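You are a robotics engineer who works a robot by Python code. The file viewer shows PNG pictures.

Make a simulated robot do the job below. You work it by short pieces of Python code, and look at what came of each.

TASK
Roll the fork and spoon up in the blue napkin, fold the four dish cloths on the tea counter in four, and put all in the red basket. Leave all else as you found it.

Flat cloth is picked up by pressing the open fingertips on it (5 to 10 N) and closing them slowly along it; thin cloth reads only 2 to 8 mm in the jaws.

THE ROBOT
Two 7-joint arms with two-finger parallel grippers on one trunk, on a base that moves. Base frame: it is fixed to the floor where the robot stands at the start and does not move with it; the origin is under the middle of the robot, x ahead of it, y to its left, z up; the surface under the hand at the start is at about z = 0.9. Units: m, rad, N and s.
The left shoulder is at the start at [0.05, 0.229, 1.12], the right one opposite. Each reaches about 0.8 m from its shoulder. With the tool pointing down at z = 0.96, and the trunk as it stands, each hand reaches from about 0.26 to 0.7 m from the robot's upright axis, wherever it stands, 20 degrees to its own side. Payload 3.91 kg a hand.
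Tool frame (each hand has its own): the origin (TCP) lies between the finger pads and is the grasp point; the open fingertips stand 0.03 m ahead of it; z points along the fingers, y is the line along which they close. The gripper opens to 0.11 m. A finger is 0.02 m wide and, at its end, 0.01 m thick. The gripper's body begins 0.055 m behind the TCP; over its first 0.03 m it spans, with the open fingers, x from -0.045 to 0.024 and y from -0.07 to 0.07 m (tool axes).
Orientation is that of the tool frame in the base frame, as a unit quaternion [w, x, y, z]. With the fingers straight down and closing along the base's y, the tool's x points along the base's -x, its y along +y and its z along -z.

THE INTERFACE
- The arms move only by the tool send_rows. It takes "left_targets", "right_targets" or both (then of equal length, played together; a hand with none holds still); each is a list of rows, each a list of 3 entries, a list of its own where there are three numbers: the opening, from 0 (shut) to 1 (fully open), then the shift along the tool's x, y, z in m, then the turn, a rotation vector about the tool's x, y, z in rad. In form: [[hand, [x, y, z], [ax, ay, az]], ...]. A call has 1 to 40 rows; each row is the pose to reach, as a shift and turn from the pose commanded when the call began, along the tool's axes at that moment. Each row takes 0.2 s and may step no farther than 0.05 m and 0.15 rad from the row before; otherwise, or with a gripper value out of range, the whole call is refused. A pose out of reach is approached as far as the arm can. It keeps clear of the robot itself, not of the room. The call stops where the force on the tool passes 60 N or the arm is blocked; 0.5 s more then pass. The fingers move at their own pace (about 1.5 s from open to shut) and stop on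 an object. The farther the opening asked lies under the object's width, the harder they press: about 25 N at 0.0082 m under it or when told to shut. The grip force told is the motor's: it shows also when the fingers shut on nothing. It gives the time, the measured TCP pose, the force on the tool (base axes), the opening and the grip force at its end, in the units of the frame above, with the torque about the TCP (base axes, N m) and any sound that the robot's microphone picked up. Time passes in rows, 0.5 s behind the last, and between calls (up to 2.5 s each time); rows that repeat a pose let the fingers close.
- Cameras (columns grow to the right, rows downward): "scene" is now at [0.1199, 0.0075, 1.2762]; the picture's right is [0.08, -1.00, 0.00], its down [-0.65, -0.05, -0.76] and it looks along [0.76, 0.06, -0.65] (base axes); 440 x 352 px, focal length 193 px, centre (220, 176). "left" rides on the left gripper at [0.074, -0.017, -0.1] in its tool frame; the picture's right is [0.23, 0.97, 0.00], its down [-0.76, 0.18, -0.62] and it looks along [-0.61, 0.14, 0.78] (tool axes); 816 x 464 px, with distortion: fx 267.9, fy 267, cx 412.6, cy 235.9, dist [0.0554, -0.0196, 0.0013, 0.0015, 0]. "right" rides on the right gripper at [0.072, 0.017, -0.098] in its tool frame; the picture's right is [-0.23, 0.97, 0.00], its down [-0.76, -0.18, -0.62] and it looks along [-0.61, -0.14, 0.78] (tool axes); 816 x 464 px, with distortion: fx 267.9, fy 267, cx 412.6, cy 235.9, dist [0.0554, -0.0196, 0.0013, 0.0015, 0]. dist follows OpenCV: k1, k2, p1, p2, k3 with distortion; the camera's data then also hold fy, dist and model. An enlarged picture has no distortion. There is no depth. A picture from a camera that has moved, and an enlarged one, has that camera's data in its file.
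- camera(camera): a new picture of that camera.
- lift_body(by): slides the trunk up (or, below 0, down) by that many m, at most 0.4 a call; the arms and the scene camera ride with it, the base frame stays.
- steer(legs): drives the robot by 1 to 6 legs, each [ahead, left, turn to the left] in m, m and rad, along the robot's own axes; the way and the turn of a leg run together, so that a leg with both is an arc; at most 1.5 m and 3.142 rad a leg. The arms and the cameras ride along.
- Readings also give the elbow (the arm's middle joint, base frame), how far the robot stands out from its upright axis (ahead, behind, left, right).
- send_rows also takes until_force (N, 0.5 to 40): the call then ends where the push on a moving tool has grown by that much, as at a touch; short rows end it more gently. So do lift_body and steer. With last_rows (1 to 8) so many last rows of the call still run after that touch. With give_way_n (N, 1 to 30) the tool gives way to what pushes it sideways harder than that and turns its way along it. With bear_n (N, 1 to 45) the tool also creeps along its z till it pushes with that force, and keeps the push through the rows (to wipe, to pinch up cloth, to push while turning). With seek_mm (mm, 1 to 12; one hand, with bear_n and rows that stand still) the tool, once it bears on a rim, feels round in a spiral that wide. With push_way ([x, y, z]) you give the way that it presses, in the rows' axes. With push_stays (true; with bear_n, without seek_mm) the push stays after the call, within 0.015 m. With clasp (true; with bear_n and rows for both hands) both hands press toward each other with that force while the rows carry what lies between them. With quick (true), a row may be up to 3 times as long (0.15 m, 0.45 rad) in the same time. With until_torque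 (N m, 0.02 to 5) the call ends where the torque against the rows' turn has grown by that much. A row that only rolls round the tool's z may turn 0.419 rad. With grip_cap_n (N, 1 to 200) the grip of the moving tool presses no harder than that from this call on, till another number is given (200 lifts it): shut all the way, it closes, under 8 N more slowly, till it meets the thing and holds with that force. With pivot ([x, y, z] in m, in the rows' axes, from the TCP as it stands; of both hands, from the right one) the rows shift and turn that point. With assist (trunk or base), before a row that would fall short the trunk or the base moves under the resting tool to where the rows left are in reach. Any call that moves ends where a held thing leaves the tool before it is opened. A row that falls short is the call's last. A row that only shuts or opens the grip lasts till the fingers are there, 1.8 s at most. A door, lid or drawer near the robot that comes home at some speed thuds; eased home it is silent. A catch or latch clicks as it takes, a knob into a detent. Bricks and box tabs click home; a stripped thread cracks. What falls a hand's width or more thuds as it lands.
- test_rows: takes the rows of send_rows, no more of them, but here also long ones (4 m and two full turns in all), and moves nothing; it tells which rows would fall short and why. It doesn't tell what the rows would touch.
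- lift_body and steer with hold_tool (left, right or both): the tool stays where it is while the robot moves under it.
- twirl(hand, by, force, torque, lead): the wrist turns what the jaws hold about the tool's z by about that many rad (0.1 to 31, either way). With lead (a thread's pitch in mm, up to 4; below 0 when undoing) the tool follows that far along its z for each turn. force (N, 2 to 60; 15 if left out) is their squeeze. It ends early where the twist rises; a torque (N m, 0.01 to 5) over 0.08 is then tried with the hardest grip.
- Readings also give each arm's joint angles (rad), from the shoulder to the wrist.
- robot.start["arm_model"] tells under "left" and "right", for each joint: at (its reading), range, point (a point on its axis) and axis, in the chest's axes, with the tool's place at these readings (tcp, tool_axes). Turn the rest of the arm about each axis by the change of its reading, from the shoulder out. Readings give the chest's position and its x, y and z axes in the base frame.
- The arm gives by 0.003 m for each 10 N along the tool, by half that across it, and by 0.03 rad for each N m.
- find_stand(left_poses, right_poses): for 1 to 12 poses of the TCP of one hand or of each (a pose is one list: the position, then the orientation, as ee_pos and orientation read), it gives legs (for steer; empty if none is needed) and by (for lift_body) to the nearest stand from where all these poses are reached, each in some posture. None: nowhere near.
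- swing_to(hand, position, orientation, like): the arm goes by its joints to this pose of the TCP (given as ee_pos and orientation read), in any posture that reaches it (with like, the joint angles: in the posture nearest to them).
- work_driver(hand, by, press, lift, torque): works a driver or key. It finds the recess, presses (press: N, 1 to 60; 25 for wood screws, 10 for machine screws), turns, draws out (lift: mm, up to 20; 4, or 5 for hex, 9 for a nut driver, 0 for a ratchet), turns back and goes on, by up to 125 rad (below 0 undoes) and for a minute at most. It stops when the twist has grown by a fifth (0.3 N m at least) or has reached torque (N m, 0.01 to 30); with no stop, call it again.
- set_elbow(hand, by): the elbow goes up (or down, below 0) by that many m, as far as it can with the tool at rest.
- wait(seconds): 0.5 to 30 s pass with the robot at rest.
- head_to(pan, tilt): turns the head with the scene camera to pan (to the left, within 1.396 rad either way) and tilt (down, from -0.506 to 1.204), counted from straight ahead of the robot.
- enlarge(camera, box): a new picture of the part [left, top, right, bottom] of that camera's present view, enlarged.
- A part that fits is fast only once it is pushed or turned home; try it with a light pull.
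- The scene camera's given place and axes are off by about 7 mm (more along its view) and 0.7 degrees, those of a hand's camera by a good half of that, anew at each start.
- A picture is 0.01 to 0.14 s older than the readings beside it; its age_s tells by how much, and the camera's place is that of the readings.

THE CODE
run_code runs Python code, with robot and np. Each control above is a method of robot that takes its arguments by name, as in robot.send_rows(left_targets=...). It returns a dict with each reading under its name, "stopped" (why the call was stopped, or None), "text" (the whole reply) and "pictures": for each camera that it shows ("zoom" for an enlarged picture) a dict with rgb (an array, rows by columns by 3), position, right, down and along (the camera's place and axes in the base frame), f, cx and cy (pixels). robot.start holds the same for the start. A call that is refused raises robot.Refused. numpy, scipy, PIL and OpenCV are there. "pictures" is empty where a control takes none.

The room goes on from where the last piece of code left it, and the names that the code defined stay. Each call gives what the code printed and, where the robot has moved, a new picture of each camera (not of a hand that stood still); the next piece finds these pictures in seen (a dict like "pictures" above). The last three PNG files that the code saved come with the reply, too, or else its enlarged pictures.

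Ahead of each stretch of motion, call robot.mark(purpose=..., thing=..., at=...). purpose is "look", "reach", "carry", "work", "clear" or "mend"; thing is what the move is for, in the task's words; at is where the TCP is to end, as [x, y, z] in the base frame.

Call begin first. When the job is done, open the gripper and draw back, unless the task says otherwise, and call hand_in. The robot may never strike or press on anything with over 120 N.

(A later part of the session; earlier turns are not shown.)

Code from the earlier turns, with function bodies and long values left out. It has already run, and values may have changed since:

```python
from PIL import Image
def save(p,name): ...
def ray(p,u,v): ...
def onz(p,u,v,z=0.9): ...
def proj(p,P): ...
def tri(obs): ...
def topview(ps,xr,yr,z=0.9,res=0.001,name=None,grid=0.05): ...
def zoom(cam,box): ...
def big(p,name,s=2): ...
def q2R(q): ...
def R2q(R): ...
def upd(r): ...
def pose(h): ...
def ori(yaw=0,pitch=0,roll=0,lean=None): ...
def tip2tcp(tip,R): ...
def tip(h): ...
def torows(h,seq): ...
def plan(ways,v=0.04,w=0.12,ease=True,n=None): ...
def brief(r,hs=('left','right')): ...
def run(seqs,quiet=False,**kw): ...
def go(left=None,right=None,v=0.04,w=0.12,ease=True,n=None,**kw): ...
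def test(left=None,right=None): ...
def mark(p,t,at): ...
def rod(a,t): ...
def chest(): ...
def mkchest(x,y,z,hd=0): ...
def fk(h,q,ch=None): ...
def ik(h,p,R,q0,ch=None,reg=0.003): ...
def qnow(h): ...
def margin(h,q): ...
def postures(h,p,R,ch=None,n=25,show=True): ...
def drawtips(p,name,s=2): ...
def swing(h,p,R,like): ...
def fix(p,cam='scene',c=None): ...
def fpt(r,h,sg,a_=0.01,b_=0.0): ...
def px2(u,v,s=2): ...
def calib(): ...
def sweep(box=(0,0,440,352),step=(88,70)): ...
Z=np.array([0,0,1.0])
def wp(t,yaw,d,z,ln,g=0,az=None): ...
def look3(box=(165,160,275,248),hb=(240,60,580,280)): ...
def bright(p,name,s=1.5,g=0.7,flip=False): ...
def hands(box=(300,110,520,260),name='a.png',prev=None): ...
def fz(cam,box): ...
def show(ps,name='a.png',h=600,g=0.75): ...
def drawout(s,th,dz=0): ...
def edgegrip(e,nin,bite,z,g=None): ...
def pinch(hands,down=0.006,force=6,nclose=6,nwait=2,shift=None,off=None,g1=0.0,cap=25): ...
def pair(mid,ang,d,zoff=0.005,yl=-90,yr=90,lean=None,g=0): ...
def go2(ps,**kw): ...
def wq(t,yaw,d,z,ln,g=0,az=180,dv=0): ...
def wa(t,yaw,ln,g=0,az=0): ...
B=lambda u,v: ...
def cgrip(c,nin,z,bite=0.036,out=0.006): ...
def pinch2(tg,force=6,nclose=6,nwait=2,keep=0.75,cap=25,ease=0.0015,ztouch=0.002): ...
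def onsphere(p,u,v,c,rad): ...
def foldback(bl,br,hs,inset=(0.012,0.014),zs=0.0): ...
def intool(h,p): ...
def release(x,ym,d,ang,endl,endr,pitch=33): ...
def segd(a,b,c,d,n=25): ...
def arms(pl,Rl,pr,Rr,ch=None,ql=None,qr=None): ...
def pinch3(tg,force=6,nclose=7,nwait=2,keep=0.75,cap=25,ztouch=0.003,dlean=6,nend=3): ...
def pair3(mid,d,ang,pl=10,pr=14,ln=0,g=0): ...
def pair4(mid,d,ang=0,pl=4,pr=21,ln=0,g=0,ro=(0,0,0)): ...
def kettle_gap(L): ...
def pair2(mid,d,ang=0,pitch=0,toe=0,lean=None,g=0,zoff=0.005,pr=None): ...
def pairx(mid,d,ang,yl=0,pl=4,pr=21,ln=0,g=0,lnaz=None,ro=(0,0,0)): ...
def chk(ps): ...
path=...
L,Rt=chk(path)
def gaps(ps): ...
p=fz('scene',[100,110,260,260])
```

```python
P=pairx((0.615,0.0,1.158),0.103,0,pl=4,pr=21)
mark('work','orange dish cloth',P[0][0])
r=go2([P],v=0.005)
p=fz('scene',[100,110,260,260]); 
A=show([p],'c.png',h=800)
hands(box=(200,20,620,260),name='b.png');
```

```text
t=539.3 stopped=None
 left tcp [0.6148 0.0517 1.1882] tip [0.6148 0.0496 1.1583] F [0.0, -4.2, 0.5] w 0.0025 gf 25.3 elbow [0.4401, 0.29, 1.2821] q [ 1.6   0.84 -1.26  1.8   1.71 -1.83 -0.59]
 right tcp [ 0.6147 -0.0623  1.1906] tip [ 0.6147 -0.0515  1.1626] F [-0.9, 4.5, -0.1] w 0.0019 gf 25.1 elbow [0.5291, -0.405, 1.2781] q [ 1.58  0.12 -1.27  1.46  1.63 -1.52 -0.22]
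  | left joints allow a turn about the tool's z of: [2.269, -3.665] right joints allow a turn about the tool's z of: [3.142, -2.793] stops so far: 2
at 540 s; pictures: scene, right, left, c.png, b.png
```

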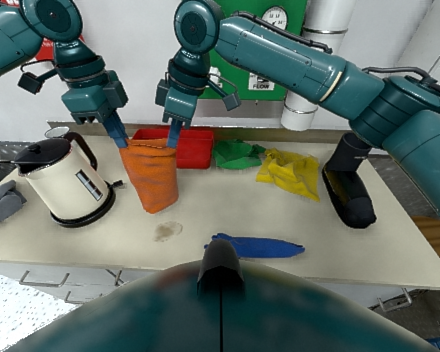

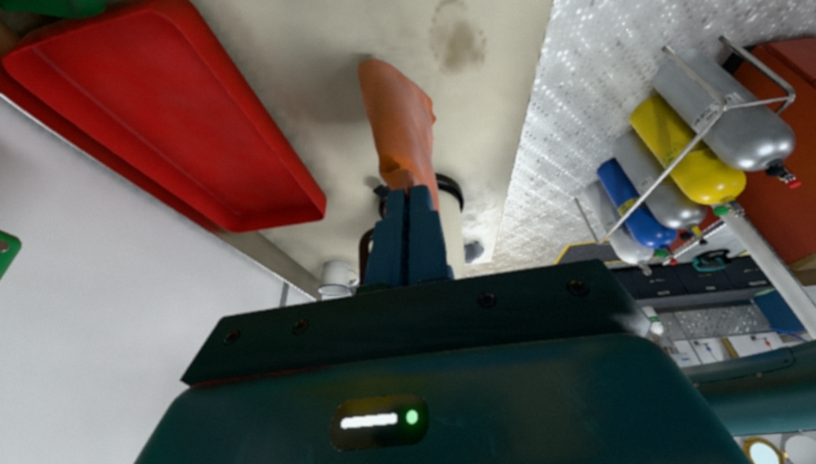

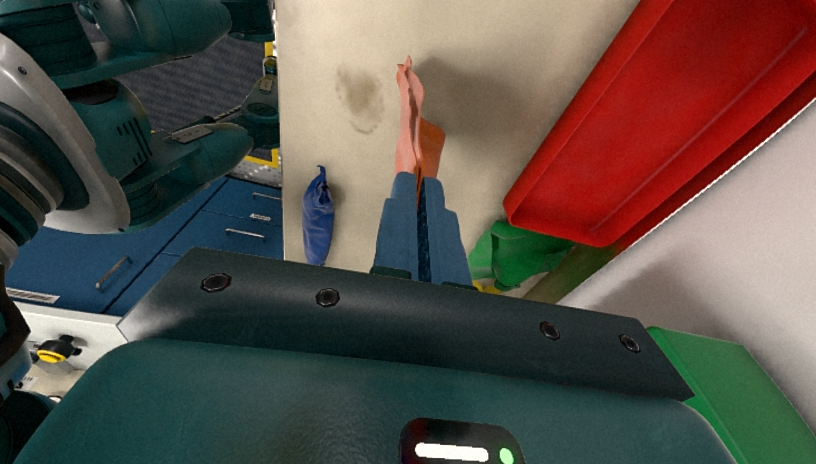

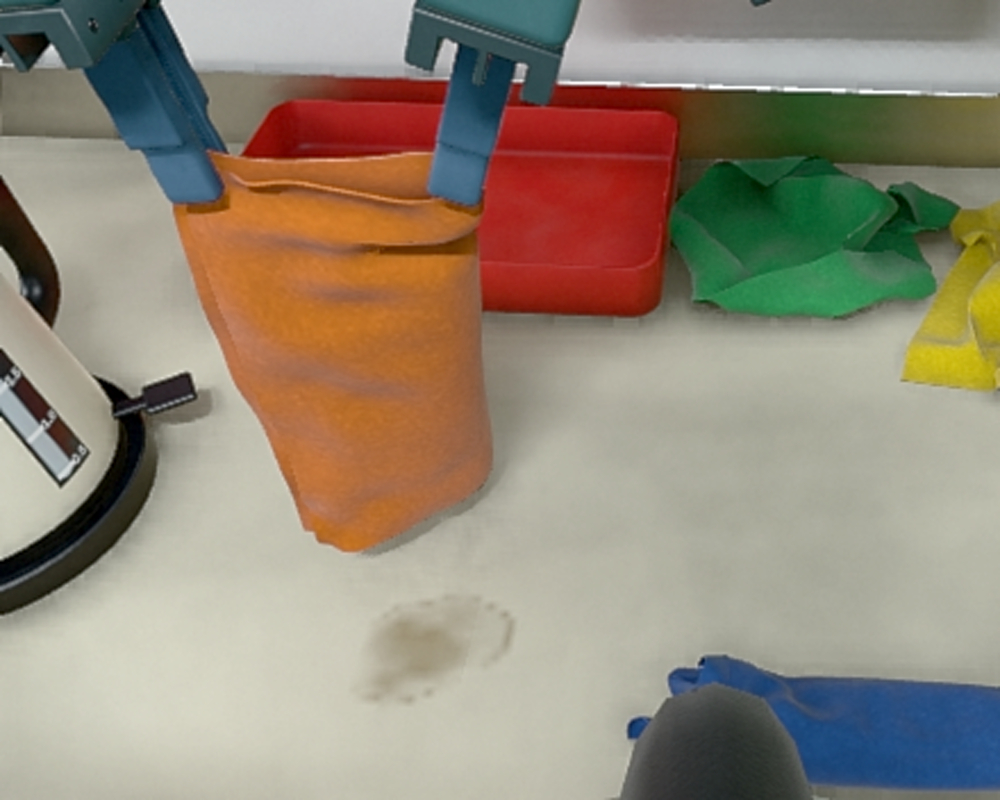

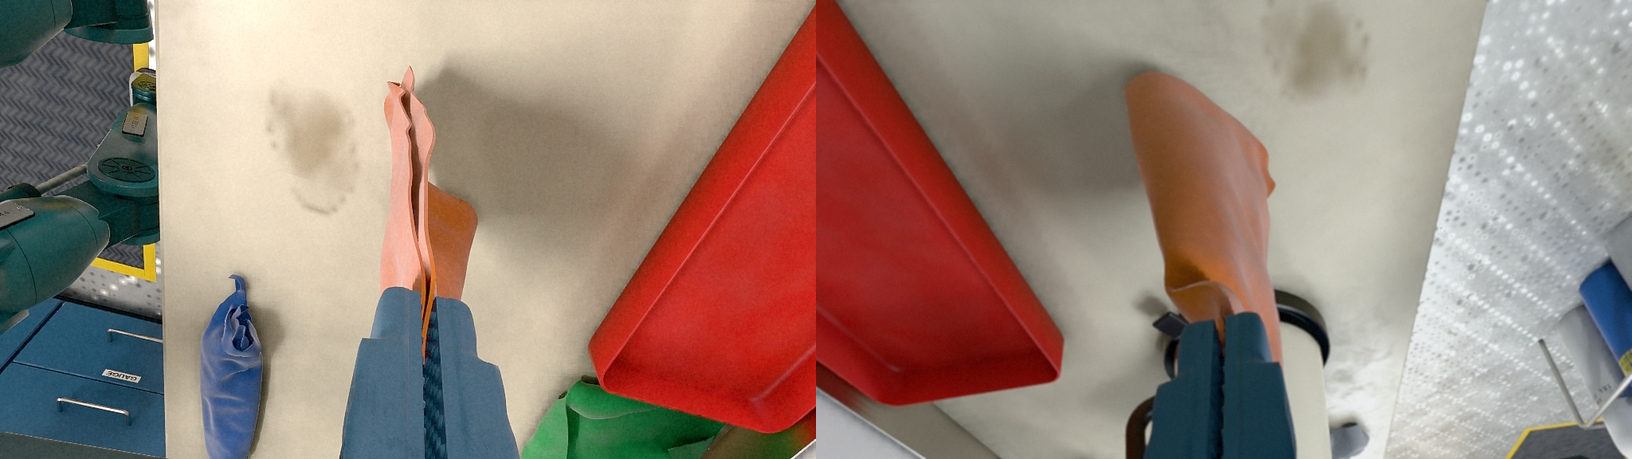

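```python
d=0.100; ym=0.005
wp=[(0.59,1.162,0),(0.595,1.125,2),(0.64,1.085,6),(0.695,1.045,12),(0.748,1.002,18),(0.785,0.972,22),(0.748,0.970,25),(0.70,0.962,27)]
path=[pairx((x,ym,z),d,0,pl=4,pr=21,ln=l) for x,z,l in wp]
print(gaps(path)); t=test([p[0] for p in path],[p[1] for p in path])
if 'every row' in t['text']:
    mark('work','orange dish cloth',path[-1][0][0])
    r=go2(path,v=0.025)
    p=fz('scene',[100,110,260,260]); 
    A=show([p],'c.png',h=800)
    hands(box=(200,20,620,260),name='b.png');
```

```text
[(np.float64(0.171), np.float64(0.225), np.float64(0.0)), (np.float64(0.171), np.float64(0.211), np.float64(0.0)), (np.float64(0.171), np.float64(0.182), np.float64(0.0)), (np.float64(0.171), np.float64(0.152), np.float64(0.0)), (np.float64(0.171), np.float64(0.121), np.float64(0.0)), (np.float64(0.171), np.float64(0.103), np.float64(0.0)), (np.float64(0.171), np.float64(0.108), np.float64(0.0)), (np.float64(0.171), np.float64(0.123), np.float64(0.0))]
every row is in reach
t=543.7 stopped=None
 left tcp [0.6868 0.0576 0.9888] tip [0.7003 0.0555 0.9621] F [-0.1, -3.5, 0.3] w 0.0025 gf 24.9 elbow [0.414, 0.3032, 1.197] q [ 1.21  0.9  -1.46  1.86  0.94 -1.14 -0.54]
 right tcp [ 0.6871 -0.055   0.9926] tip [ 0.6998 -0.0442  0.9677] F [0.2, 4.5, 1.0] w 0.0019 gf 25.1 elbow [0.5171, -0.409, 1.183] q [ 1.29  0.13 -1.59  1.45  0.91 -1.02 -0.2 ]
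  | left joints allow a turn about the tool's z of: [2.618, -4.712] right joints allow a turn about the tool's z of: [4.014, -3.316] stops so far: 2
at 544 s; pictures: scene, right, left, c.png, b.png
```

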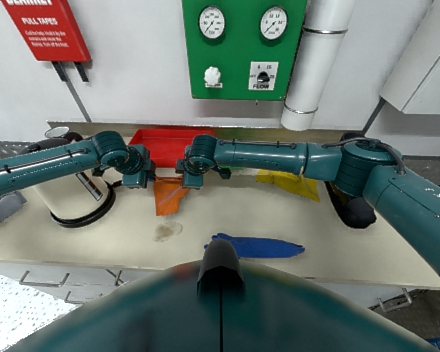

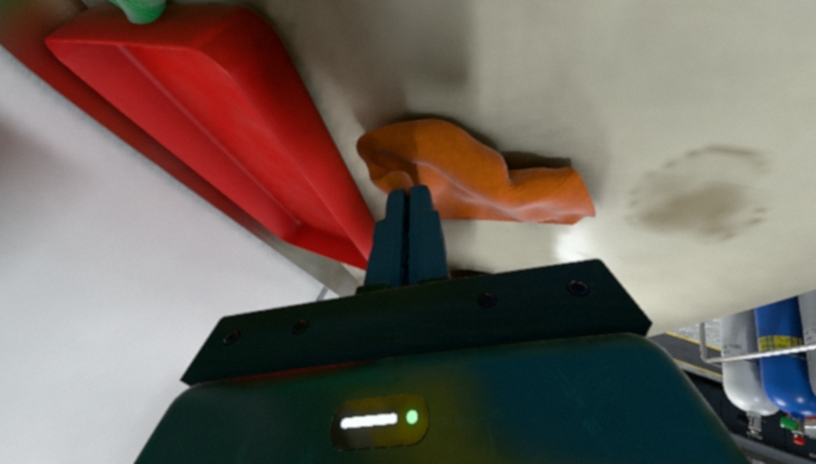

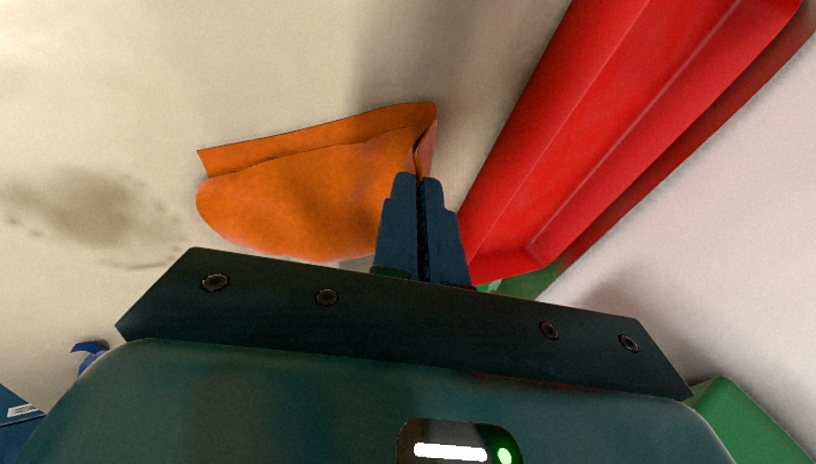

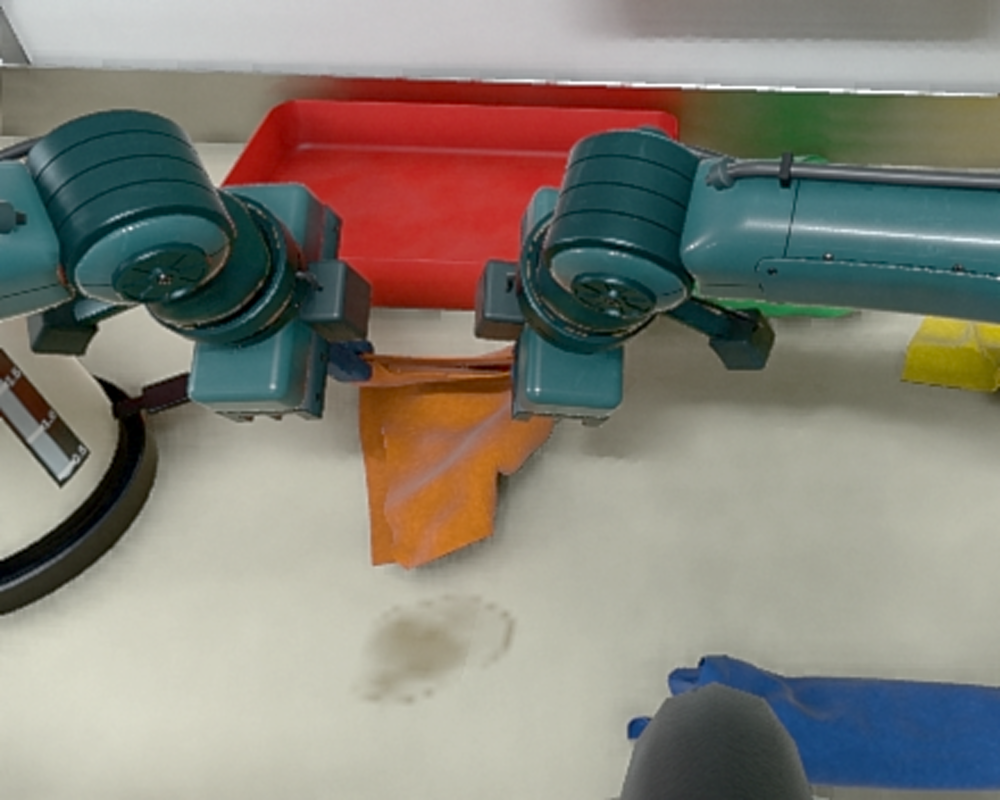

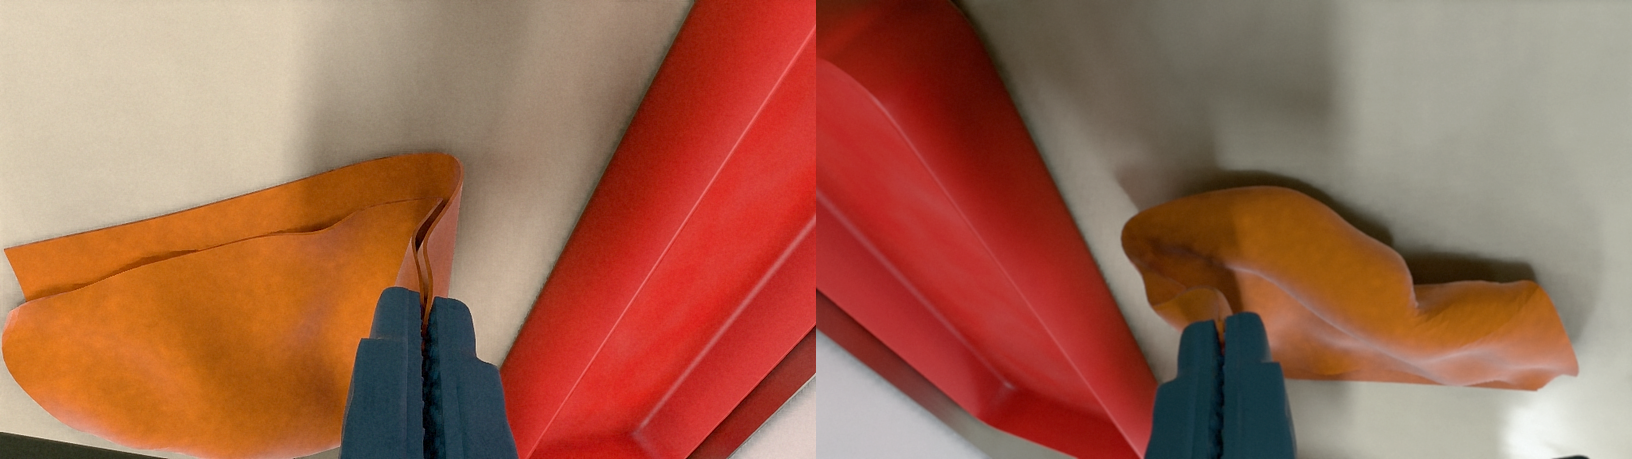

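```python
d=0.099
wp=[(0.675,1.03,18),(0.60,1.125,6),(0.54,1.175,0),(0.51,1.18,0)]
path=[pairx((x,ym,z),d,0,pl=4,pr=21,ln=l) for x,z,l in wp]
print(gaps(path)); t=test([p[0] for p in path],[p[1] for p in path])
if 'every row' in t['text']:
    mark('mend','orange dish cloth',path[-1][0][0])
    r=go2(path,v=0.03)
    p=fz('scene',[80,130,240,280]); 
    A=show([p],'c.png',h=800)
    hands(box=(200,0,620,240),name='b.png');
```

```text
[(np.float64(0.17), np.float64(0.154), np.float64(0.0)), (np.float64(0.17), np.float64(0.214), np.float64(0.0)), (np.float64(0.17), np.float64(0.247), np.float64(0.0)), (np.float64(0.17), np.float64(0.26), np.float64(0.0))]
every row is in reach
t=546.3 stopped=None
 left tcp [0.5089 0.0566 1.2087] tip [0.5091 0.0547 1.1788] F [-0.3, -1.2, 0.0] w 0.0025 gf 25.3 elbow [0.395, 0.326, 1.2909] q [ 1.65  1.02 -1.18  2.19  1.9  -1.85 -0.34]
 right tcp [ 0.5087 -0.0564  1.2123] tip [ 0.5089 -0.0458  1.1842] F [-1.4, 0.9, 0.2] w 0.0019 gf 25.2 elbow [0.528, -0.4079, 1.294] q [ 1.63  0.13 -1.24  1.8   1.66 -1.53  0.13]
  | left joints allow a turn about the tool's z of: [2.618, -3.316] right joints allow a turn about the tool's z of: [3.491, -3.142] stops so far: 2
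at 547 s; pictures: scene, right, left, c.png, b.png
```

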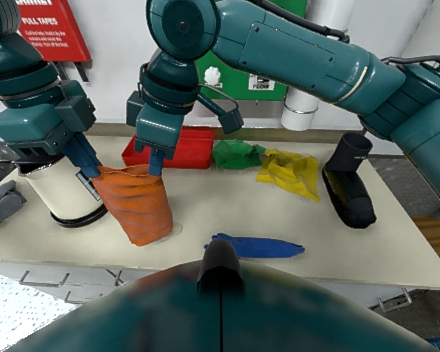

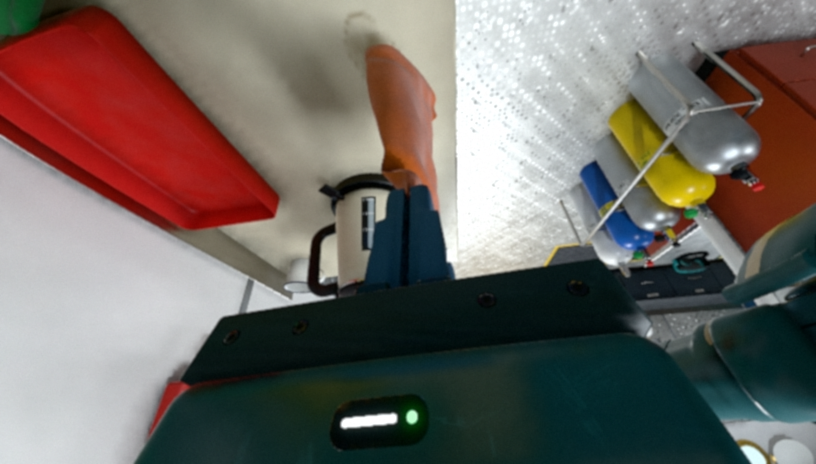

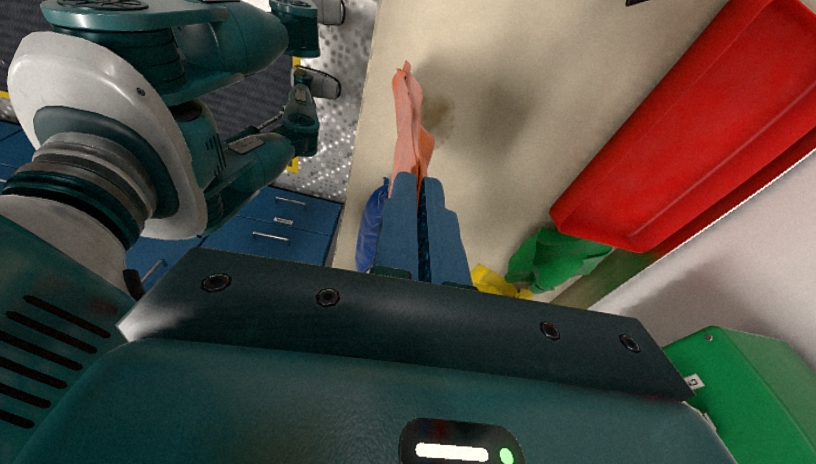

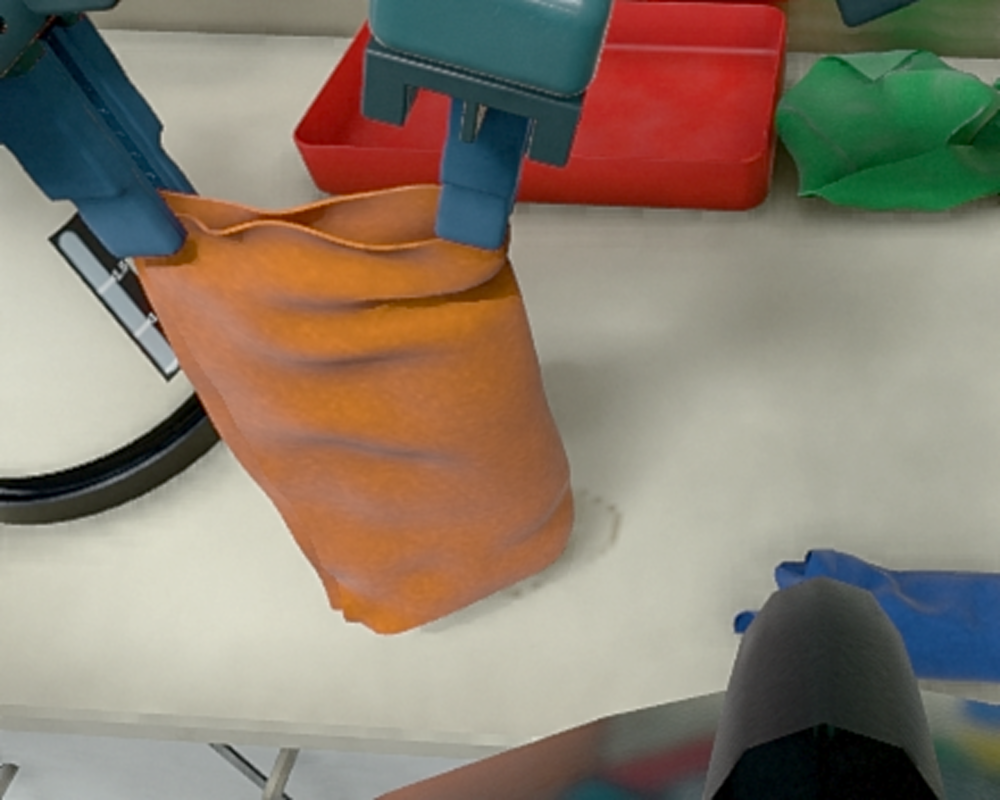

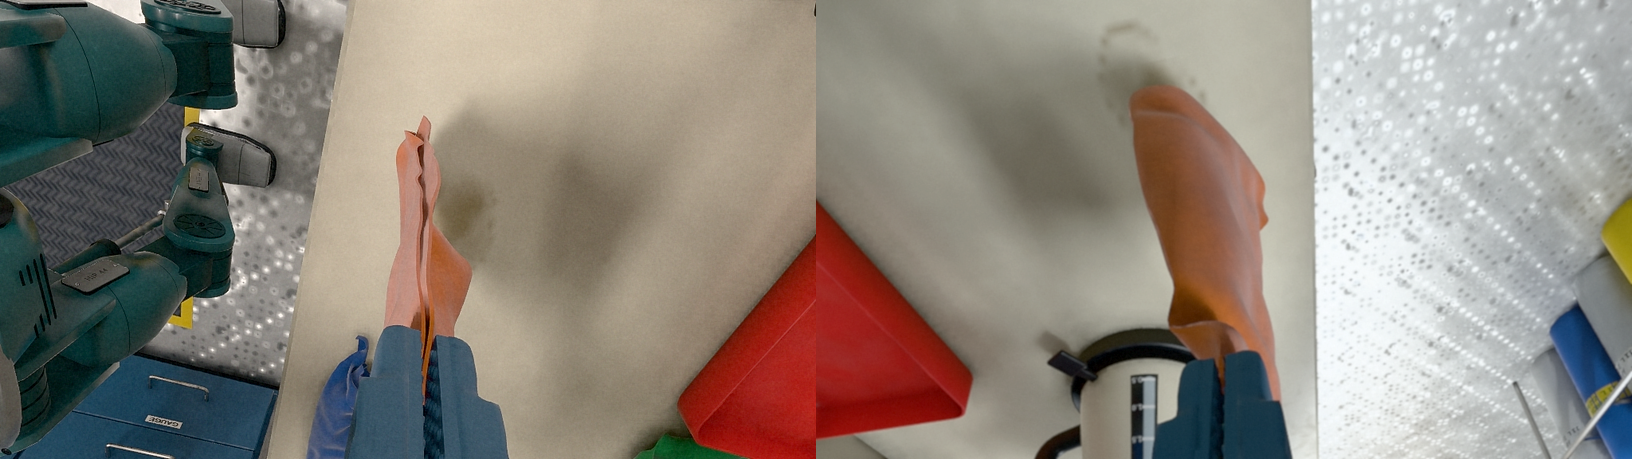

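```python
d=0.099
wp=[(0.53,1.155,1),(0.585,1.13,4),(0.655,1.088,9),(0.722,1.035,15),(0.785,0.976,22)]
path=[pairx((x,ym,z),d,0,pl=4,pr=21,ln=l) for x,z,l in wp]
print(gaps(path))
mark('work','orange dish cloth',path[-1][0][0])
r=go2(path,v=0.025)
p=fz('scene',[100,110,260,260]); 
A=show([p],'c.png',h=800)
hands(box=(150,60,670,330),name='b.png');
```

```text
[(np.float64(0.17), np.float64(0.246), np.float64(0.0)), (np.float64(0.17), np.float64(0.22), np.float64(0.0)), (np.float64(0.17), np.float64(0.183), np.float64(0.0)), (np.float64(0.17), np.float64(0.142), np.float64(0.0)), (np.float64(0.17), np.float64(0.105), np.float64(0.0))]
t=550.5 stopped=None
 left tcp [0.7741 0.0561 1.0037] tip [0.7851 0.0539 0.9759] F [0.1, -1.6, 0.7] w 0.0025 gf 25.1 elbow [0.4639, 0.25, 1.2019] q [ 1.29  0.68 -1.42  1.4   1.16 -1.18 -0.84]
 right tcp [ 0.7747 -0.0547  1.0064] tip [ 0.7851 -0.0438  0.9805] F [-0.3, 2.7, 0.7] w 0.0019 gf 25.0 elbow [0.5189, -0.3561, 1.194] q [ 1.32 -0.04 -1.46  0.92  1.22 -0.99 -0.67]
  | left joints allow a turn about the tool's z of: [2.269, -4.887] right joints allow a turn about the tool's z of: [3.84, -2.269] stops so far: 2
at 550 s; pictures: scene, right, left, c.png, b.png
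```

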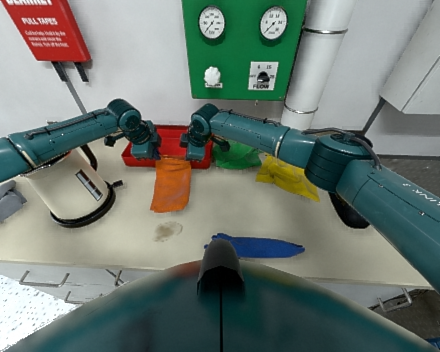

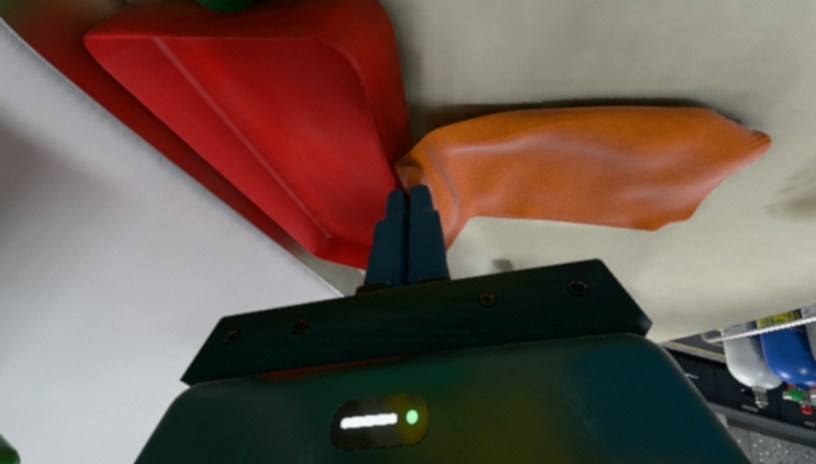

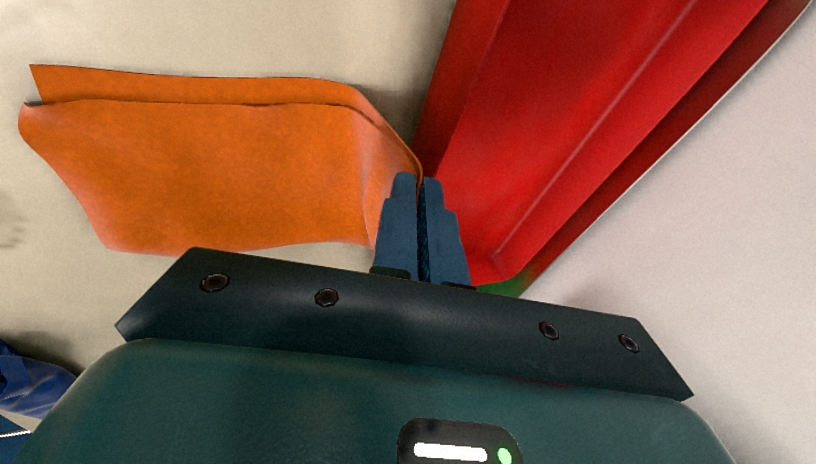

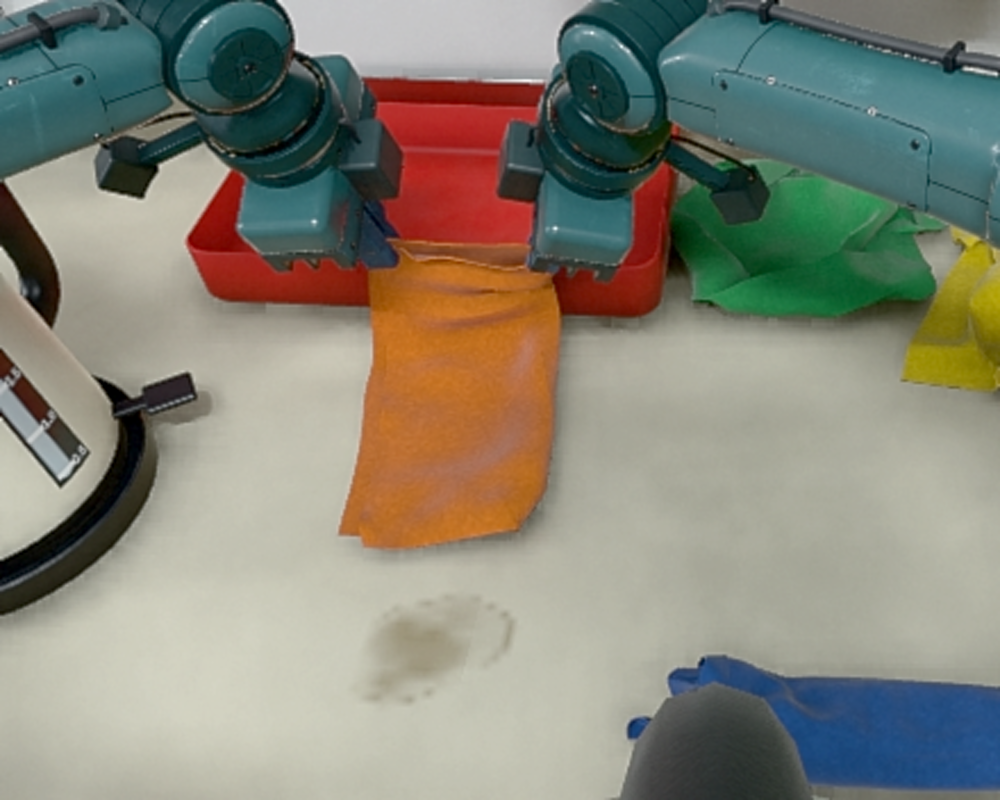

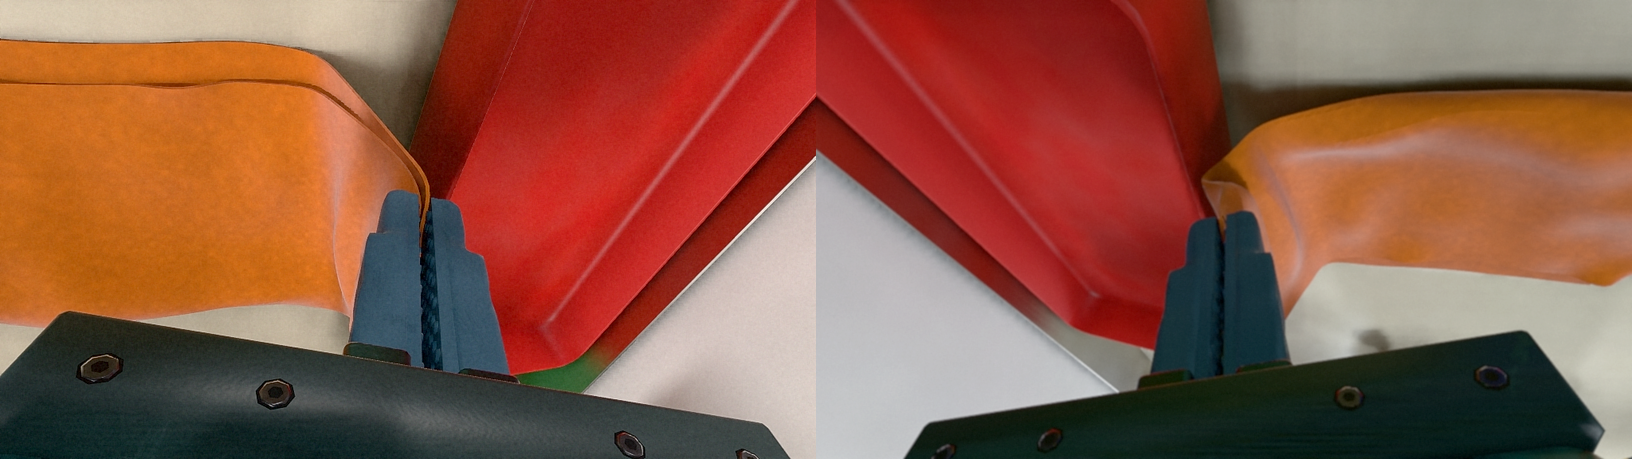

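```python
for nm,uv in dict(lowL=(340,534),upL=(364,546),spine=(520,529),spine2=(545,495),midL=(373,360),midR=(556,400)).items():
    print(nm,np.round(onz(*A(*uv),0.897),4))
pl=fix(robot.camera(camera='left')['pictures']['left'],'left'); pr=fix(robot.camera(camera='right')['pictures']['right'],'right')
for nm,(pp,uv) in dict(lowL=(pl,(30,65)),upL=(pl,(22,102)),spine=(pl,(105,247)),spineR=(pr,(771,138)),upLR=(pr,(692,217)),lowLR=(pr,(655,231))).items():
    print(nm,np.round(onz(pp,*uv,0.897),4))
print(tri([(pl,105,247),(pr,771,138),A(520,529)]))
a=topview(pl,(0.55,0.82),(-0.12,0.13),z=0.897,res=0.0005); b=topview(pr,(0.55,0.82),(-0.12,0.13),z=0.897,res=0.0005); c=topview(p,(0.55,0.82),(-0.12,0.13),z=0.897,res=0.0005)
Image.fromarray(np.hstack([a,b,c])).save('t.png')
```

```text
lowL [0.6224 0.0628 0.897 ]
upL [0.6141 0.0466 0.897 ]
spine [ 0.6261 -0.0435  0.897 ]
spine2 [ 0.6508 -0.0556  0.897 ]
midL [0.7632 0.0752 0.897 ]
midR [ 0.7274 -0.0543  0.897 ]
lowL [0.6215 0.0699 0.897 ]
upL [0.6108 0.0526 0.897 ]
spine [ 0.6031 -0.0476  0.897 ]
spineR [ 0.6128 -0.0219  0.897 ]
upLR [0.6076 0.0528 0.897 ]
lowLR [0.619  0.0768 0.897 ]
(array([ 0.61755685, -0.03783   ,  0.90959561]), [np.float64(0.0068429339283826215), np.float64(0.007095057086969766), np.float64(0.008278882951701134)])
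at 550 s; pictures: t.png
```

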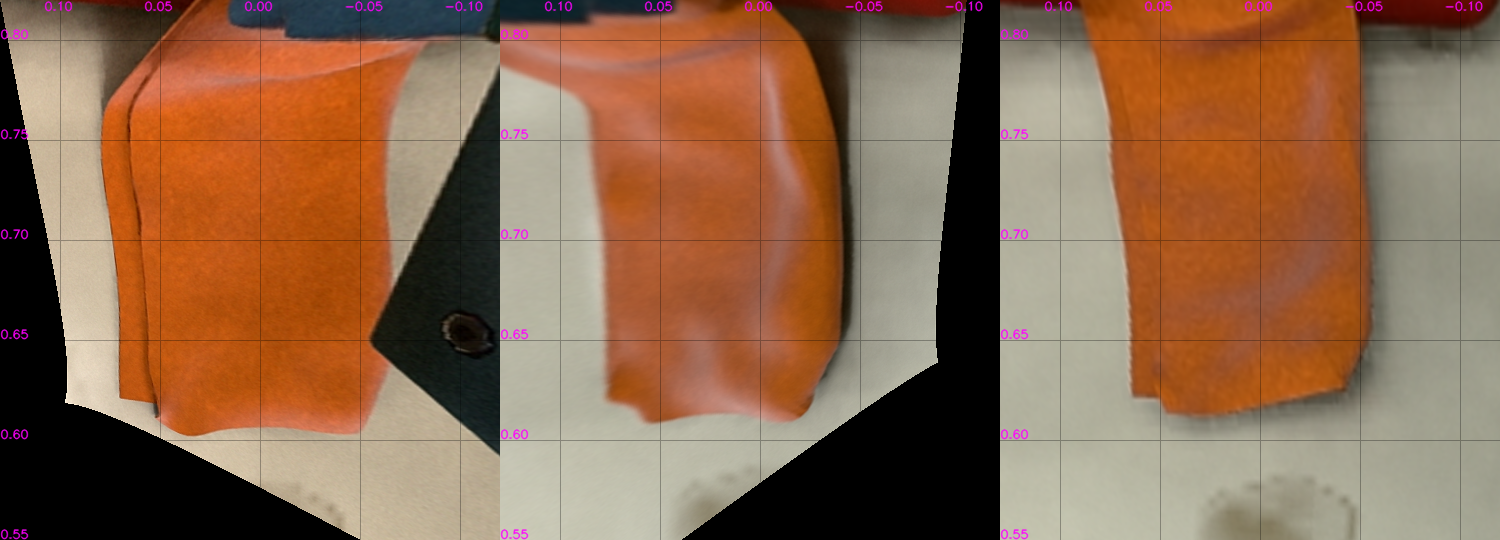

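```python
d=0.098
wp=[(0.748,0.005,0.972,25),(0.70,0.003,0.964,27),(0.66,0.002,0.946,29)]
path=[pairx((x,y,z),d,0,pl=4,pr=21,ln=l) for x,y,z,l in wp]
mark('work','orange dish cloth',path[-1][0][0])
r=go2(path,v=0.018)
p=fz('scene',[100,110,260,260]); 
A=show([p],'c.png',h=800)
hands(box=(200,60,620,300),name='b.png');
```

```text
t=552.7 stopped=None
 left tcp [0.645  0.0532 0.9706] tip [0.6597 0.0511 0.9445] F [0.1, -1.0, 0.4] w 0.0025 gf 25.7 elbow [0.3911, 0.3159, 1.1852] q [ 1.11  0.97 -1.47  2.02  0.76 -1.14 -0.4 ]
 right tcp [ 0.6463 -0.0571  0.9748] tip [ 0.6599 -0.0466  0.9502] F [-0.1, 2.1, 1.0] w 0.0019 gf 24.7 elbow [0.513, -0.4182, 1.172] q [ 1.26  0.16 -1.65  1.61  0.76 -1.06 -0.03]
  | left joints allow a turn about the tool's z of: [3.142, -4.538] right joints allow a turn about the tool's z of: [3.665, -3.84] stops so far: 2
at 553 s; pictures: scene, right, left, c.png, b.png
```

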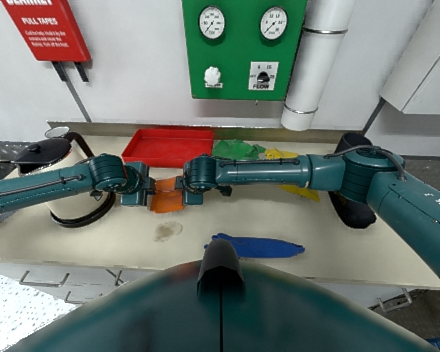

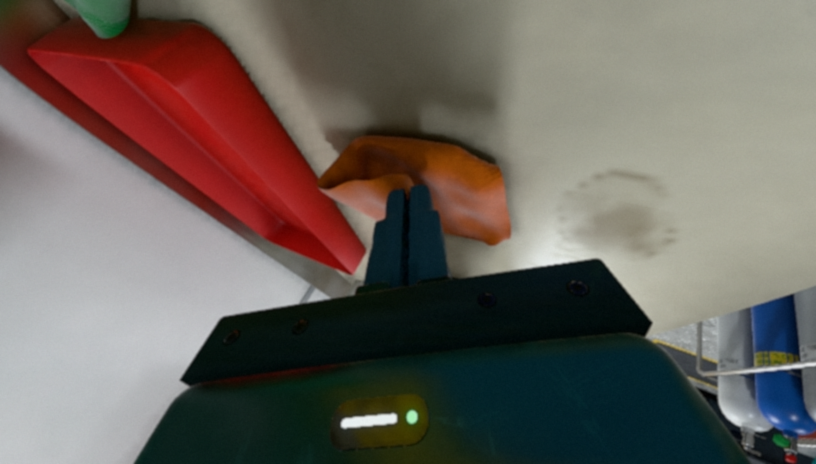

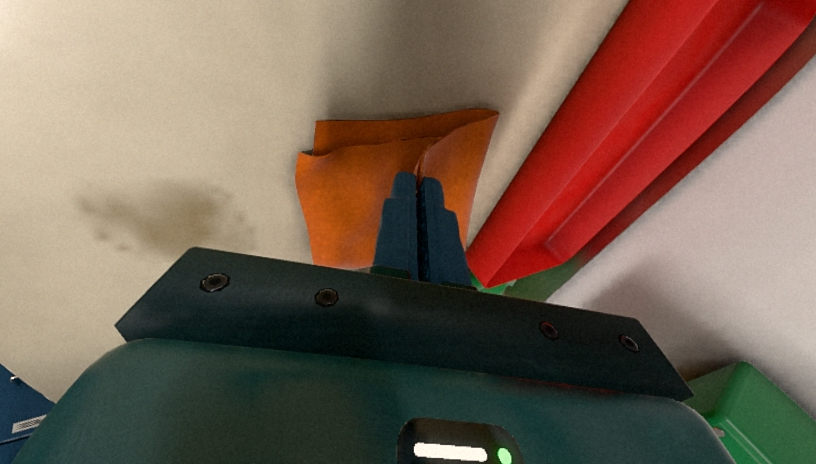

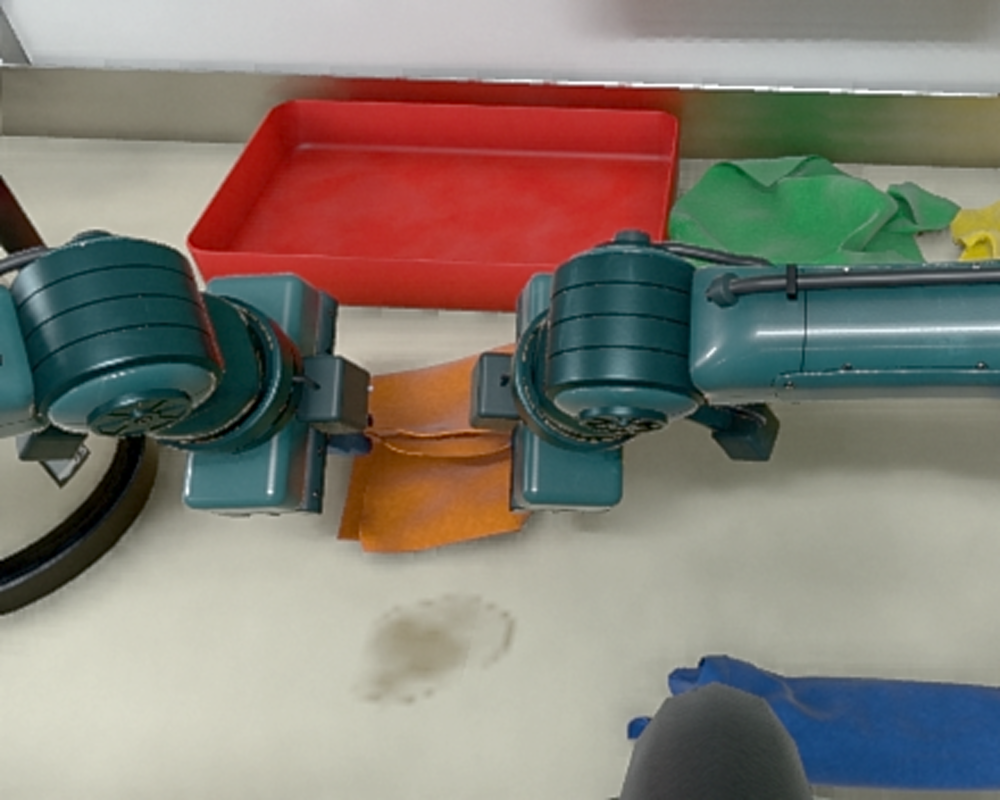

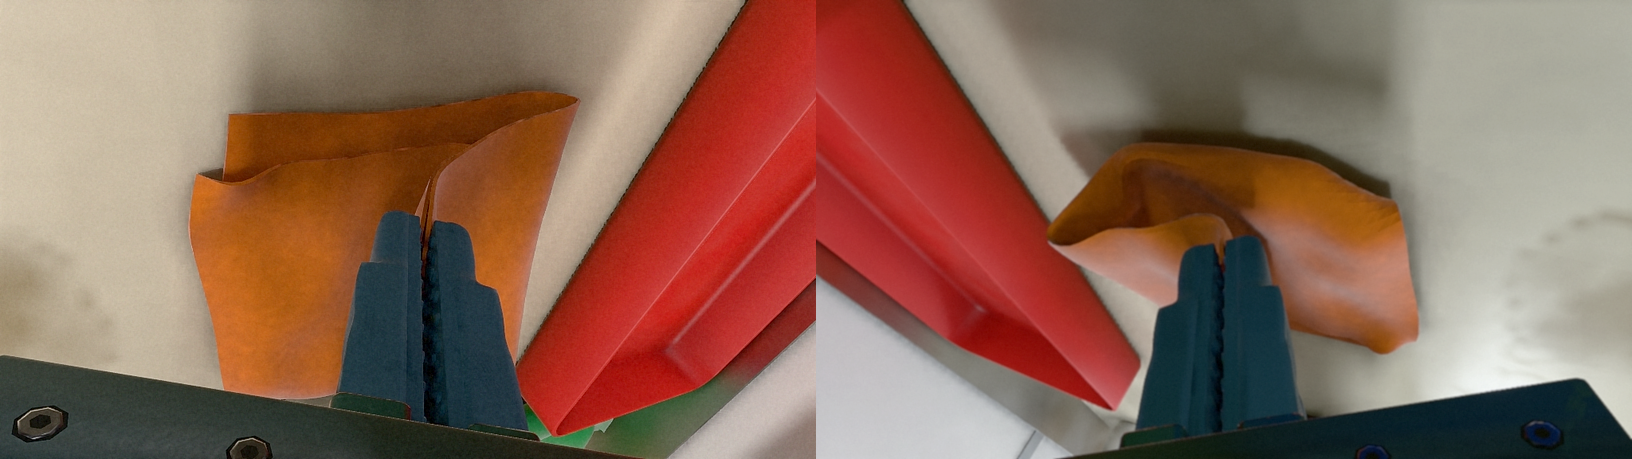

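```python
wp=[(0.641,0.002,0.929,30),(0.630,0.002,0.915,31)]
path=[pairx((x,y,z),d,0,pl=4,pr=21,ln=l) for x,y,z,l in wp]
mark('work','orange dish cloth',path[-1][0][0])
r=go2(path,v=0.012)
p=fz('scene',[100,110,260,260]); 
A=show([p],'c.png',h=800)
hands(box=(240,80,580,280),name='b.png');
```

```text
t=554.2 stopped=None
 left tcp [0.6144 0.053  0.941 ] tip [0.6297 0.0509 0.9153] F [0.1, -1.2, 0.1] w 0.0025 gf 25.1 elbow [0.377, 0.3221, 1.1751] q [ 1.03  1.   -1.53  2.09  0.6  -1.1  -0.29]
 right tcp [ 0.6159 -0.058   0.9443] tip [ 0.6302 -0.0471  0.9203] F [0.0, 2.2, 1.2] w 0.0019 gf 25.1 elbow [0.5031, -0.422, 1.148] q [ 1.18  0.18 -1.7   1.68  0.59 -1.07  0.07]
  | left joints allow a turn about the tool's z of: [3.316, -4.538] right joints allow a turn about the tool's z of: [3.142, -4.189] stops so far: 2
at 554 s; pictures: scene, right, left, c.png, b.png
```

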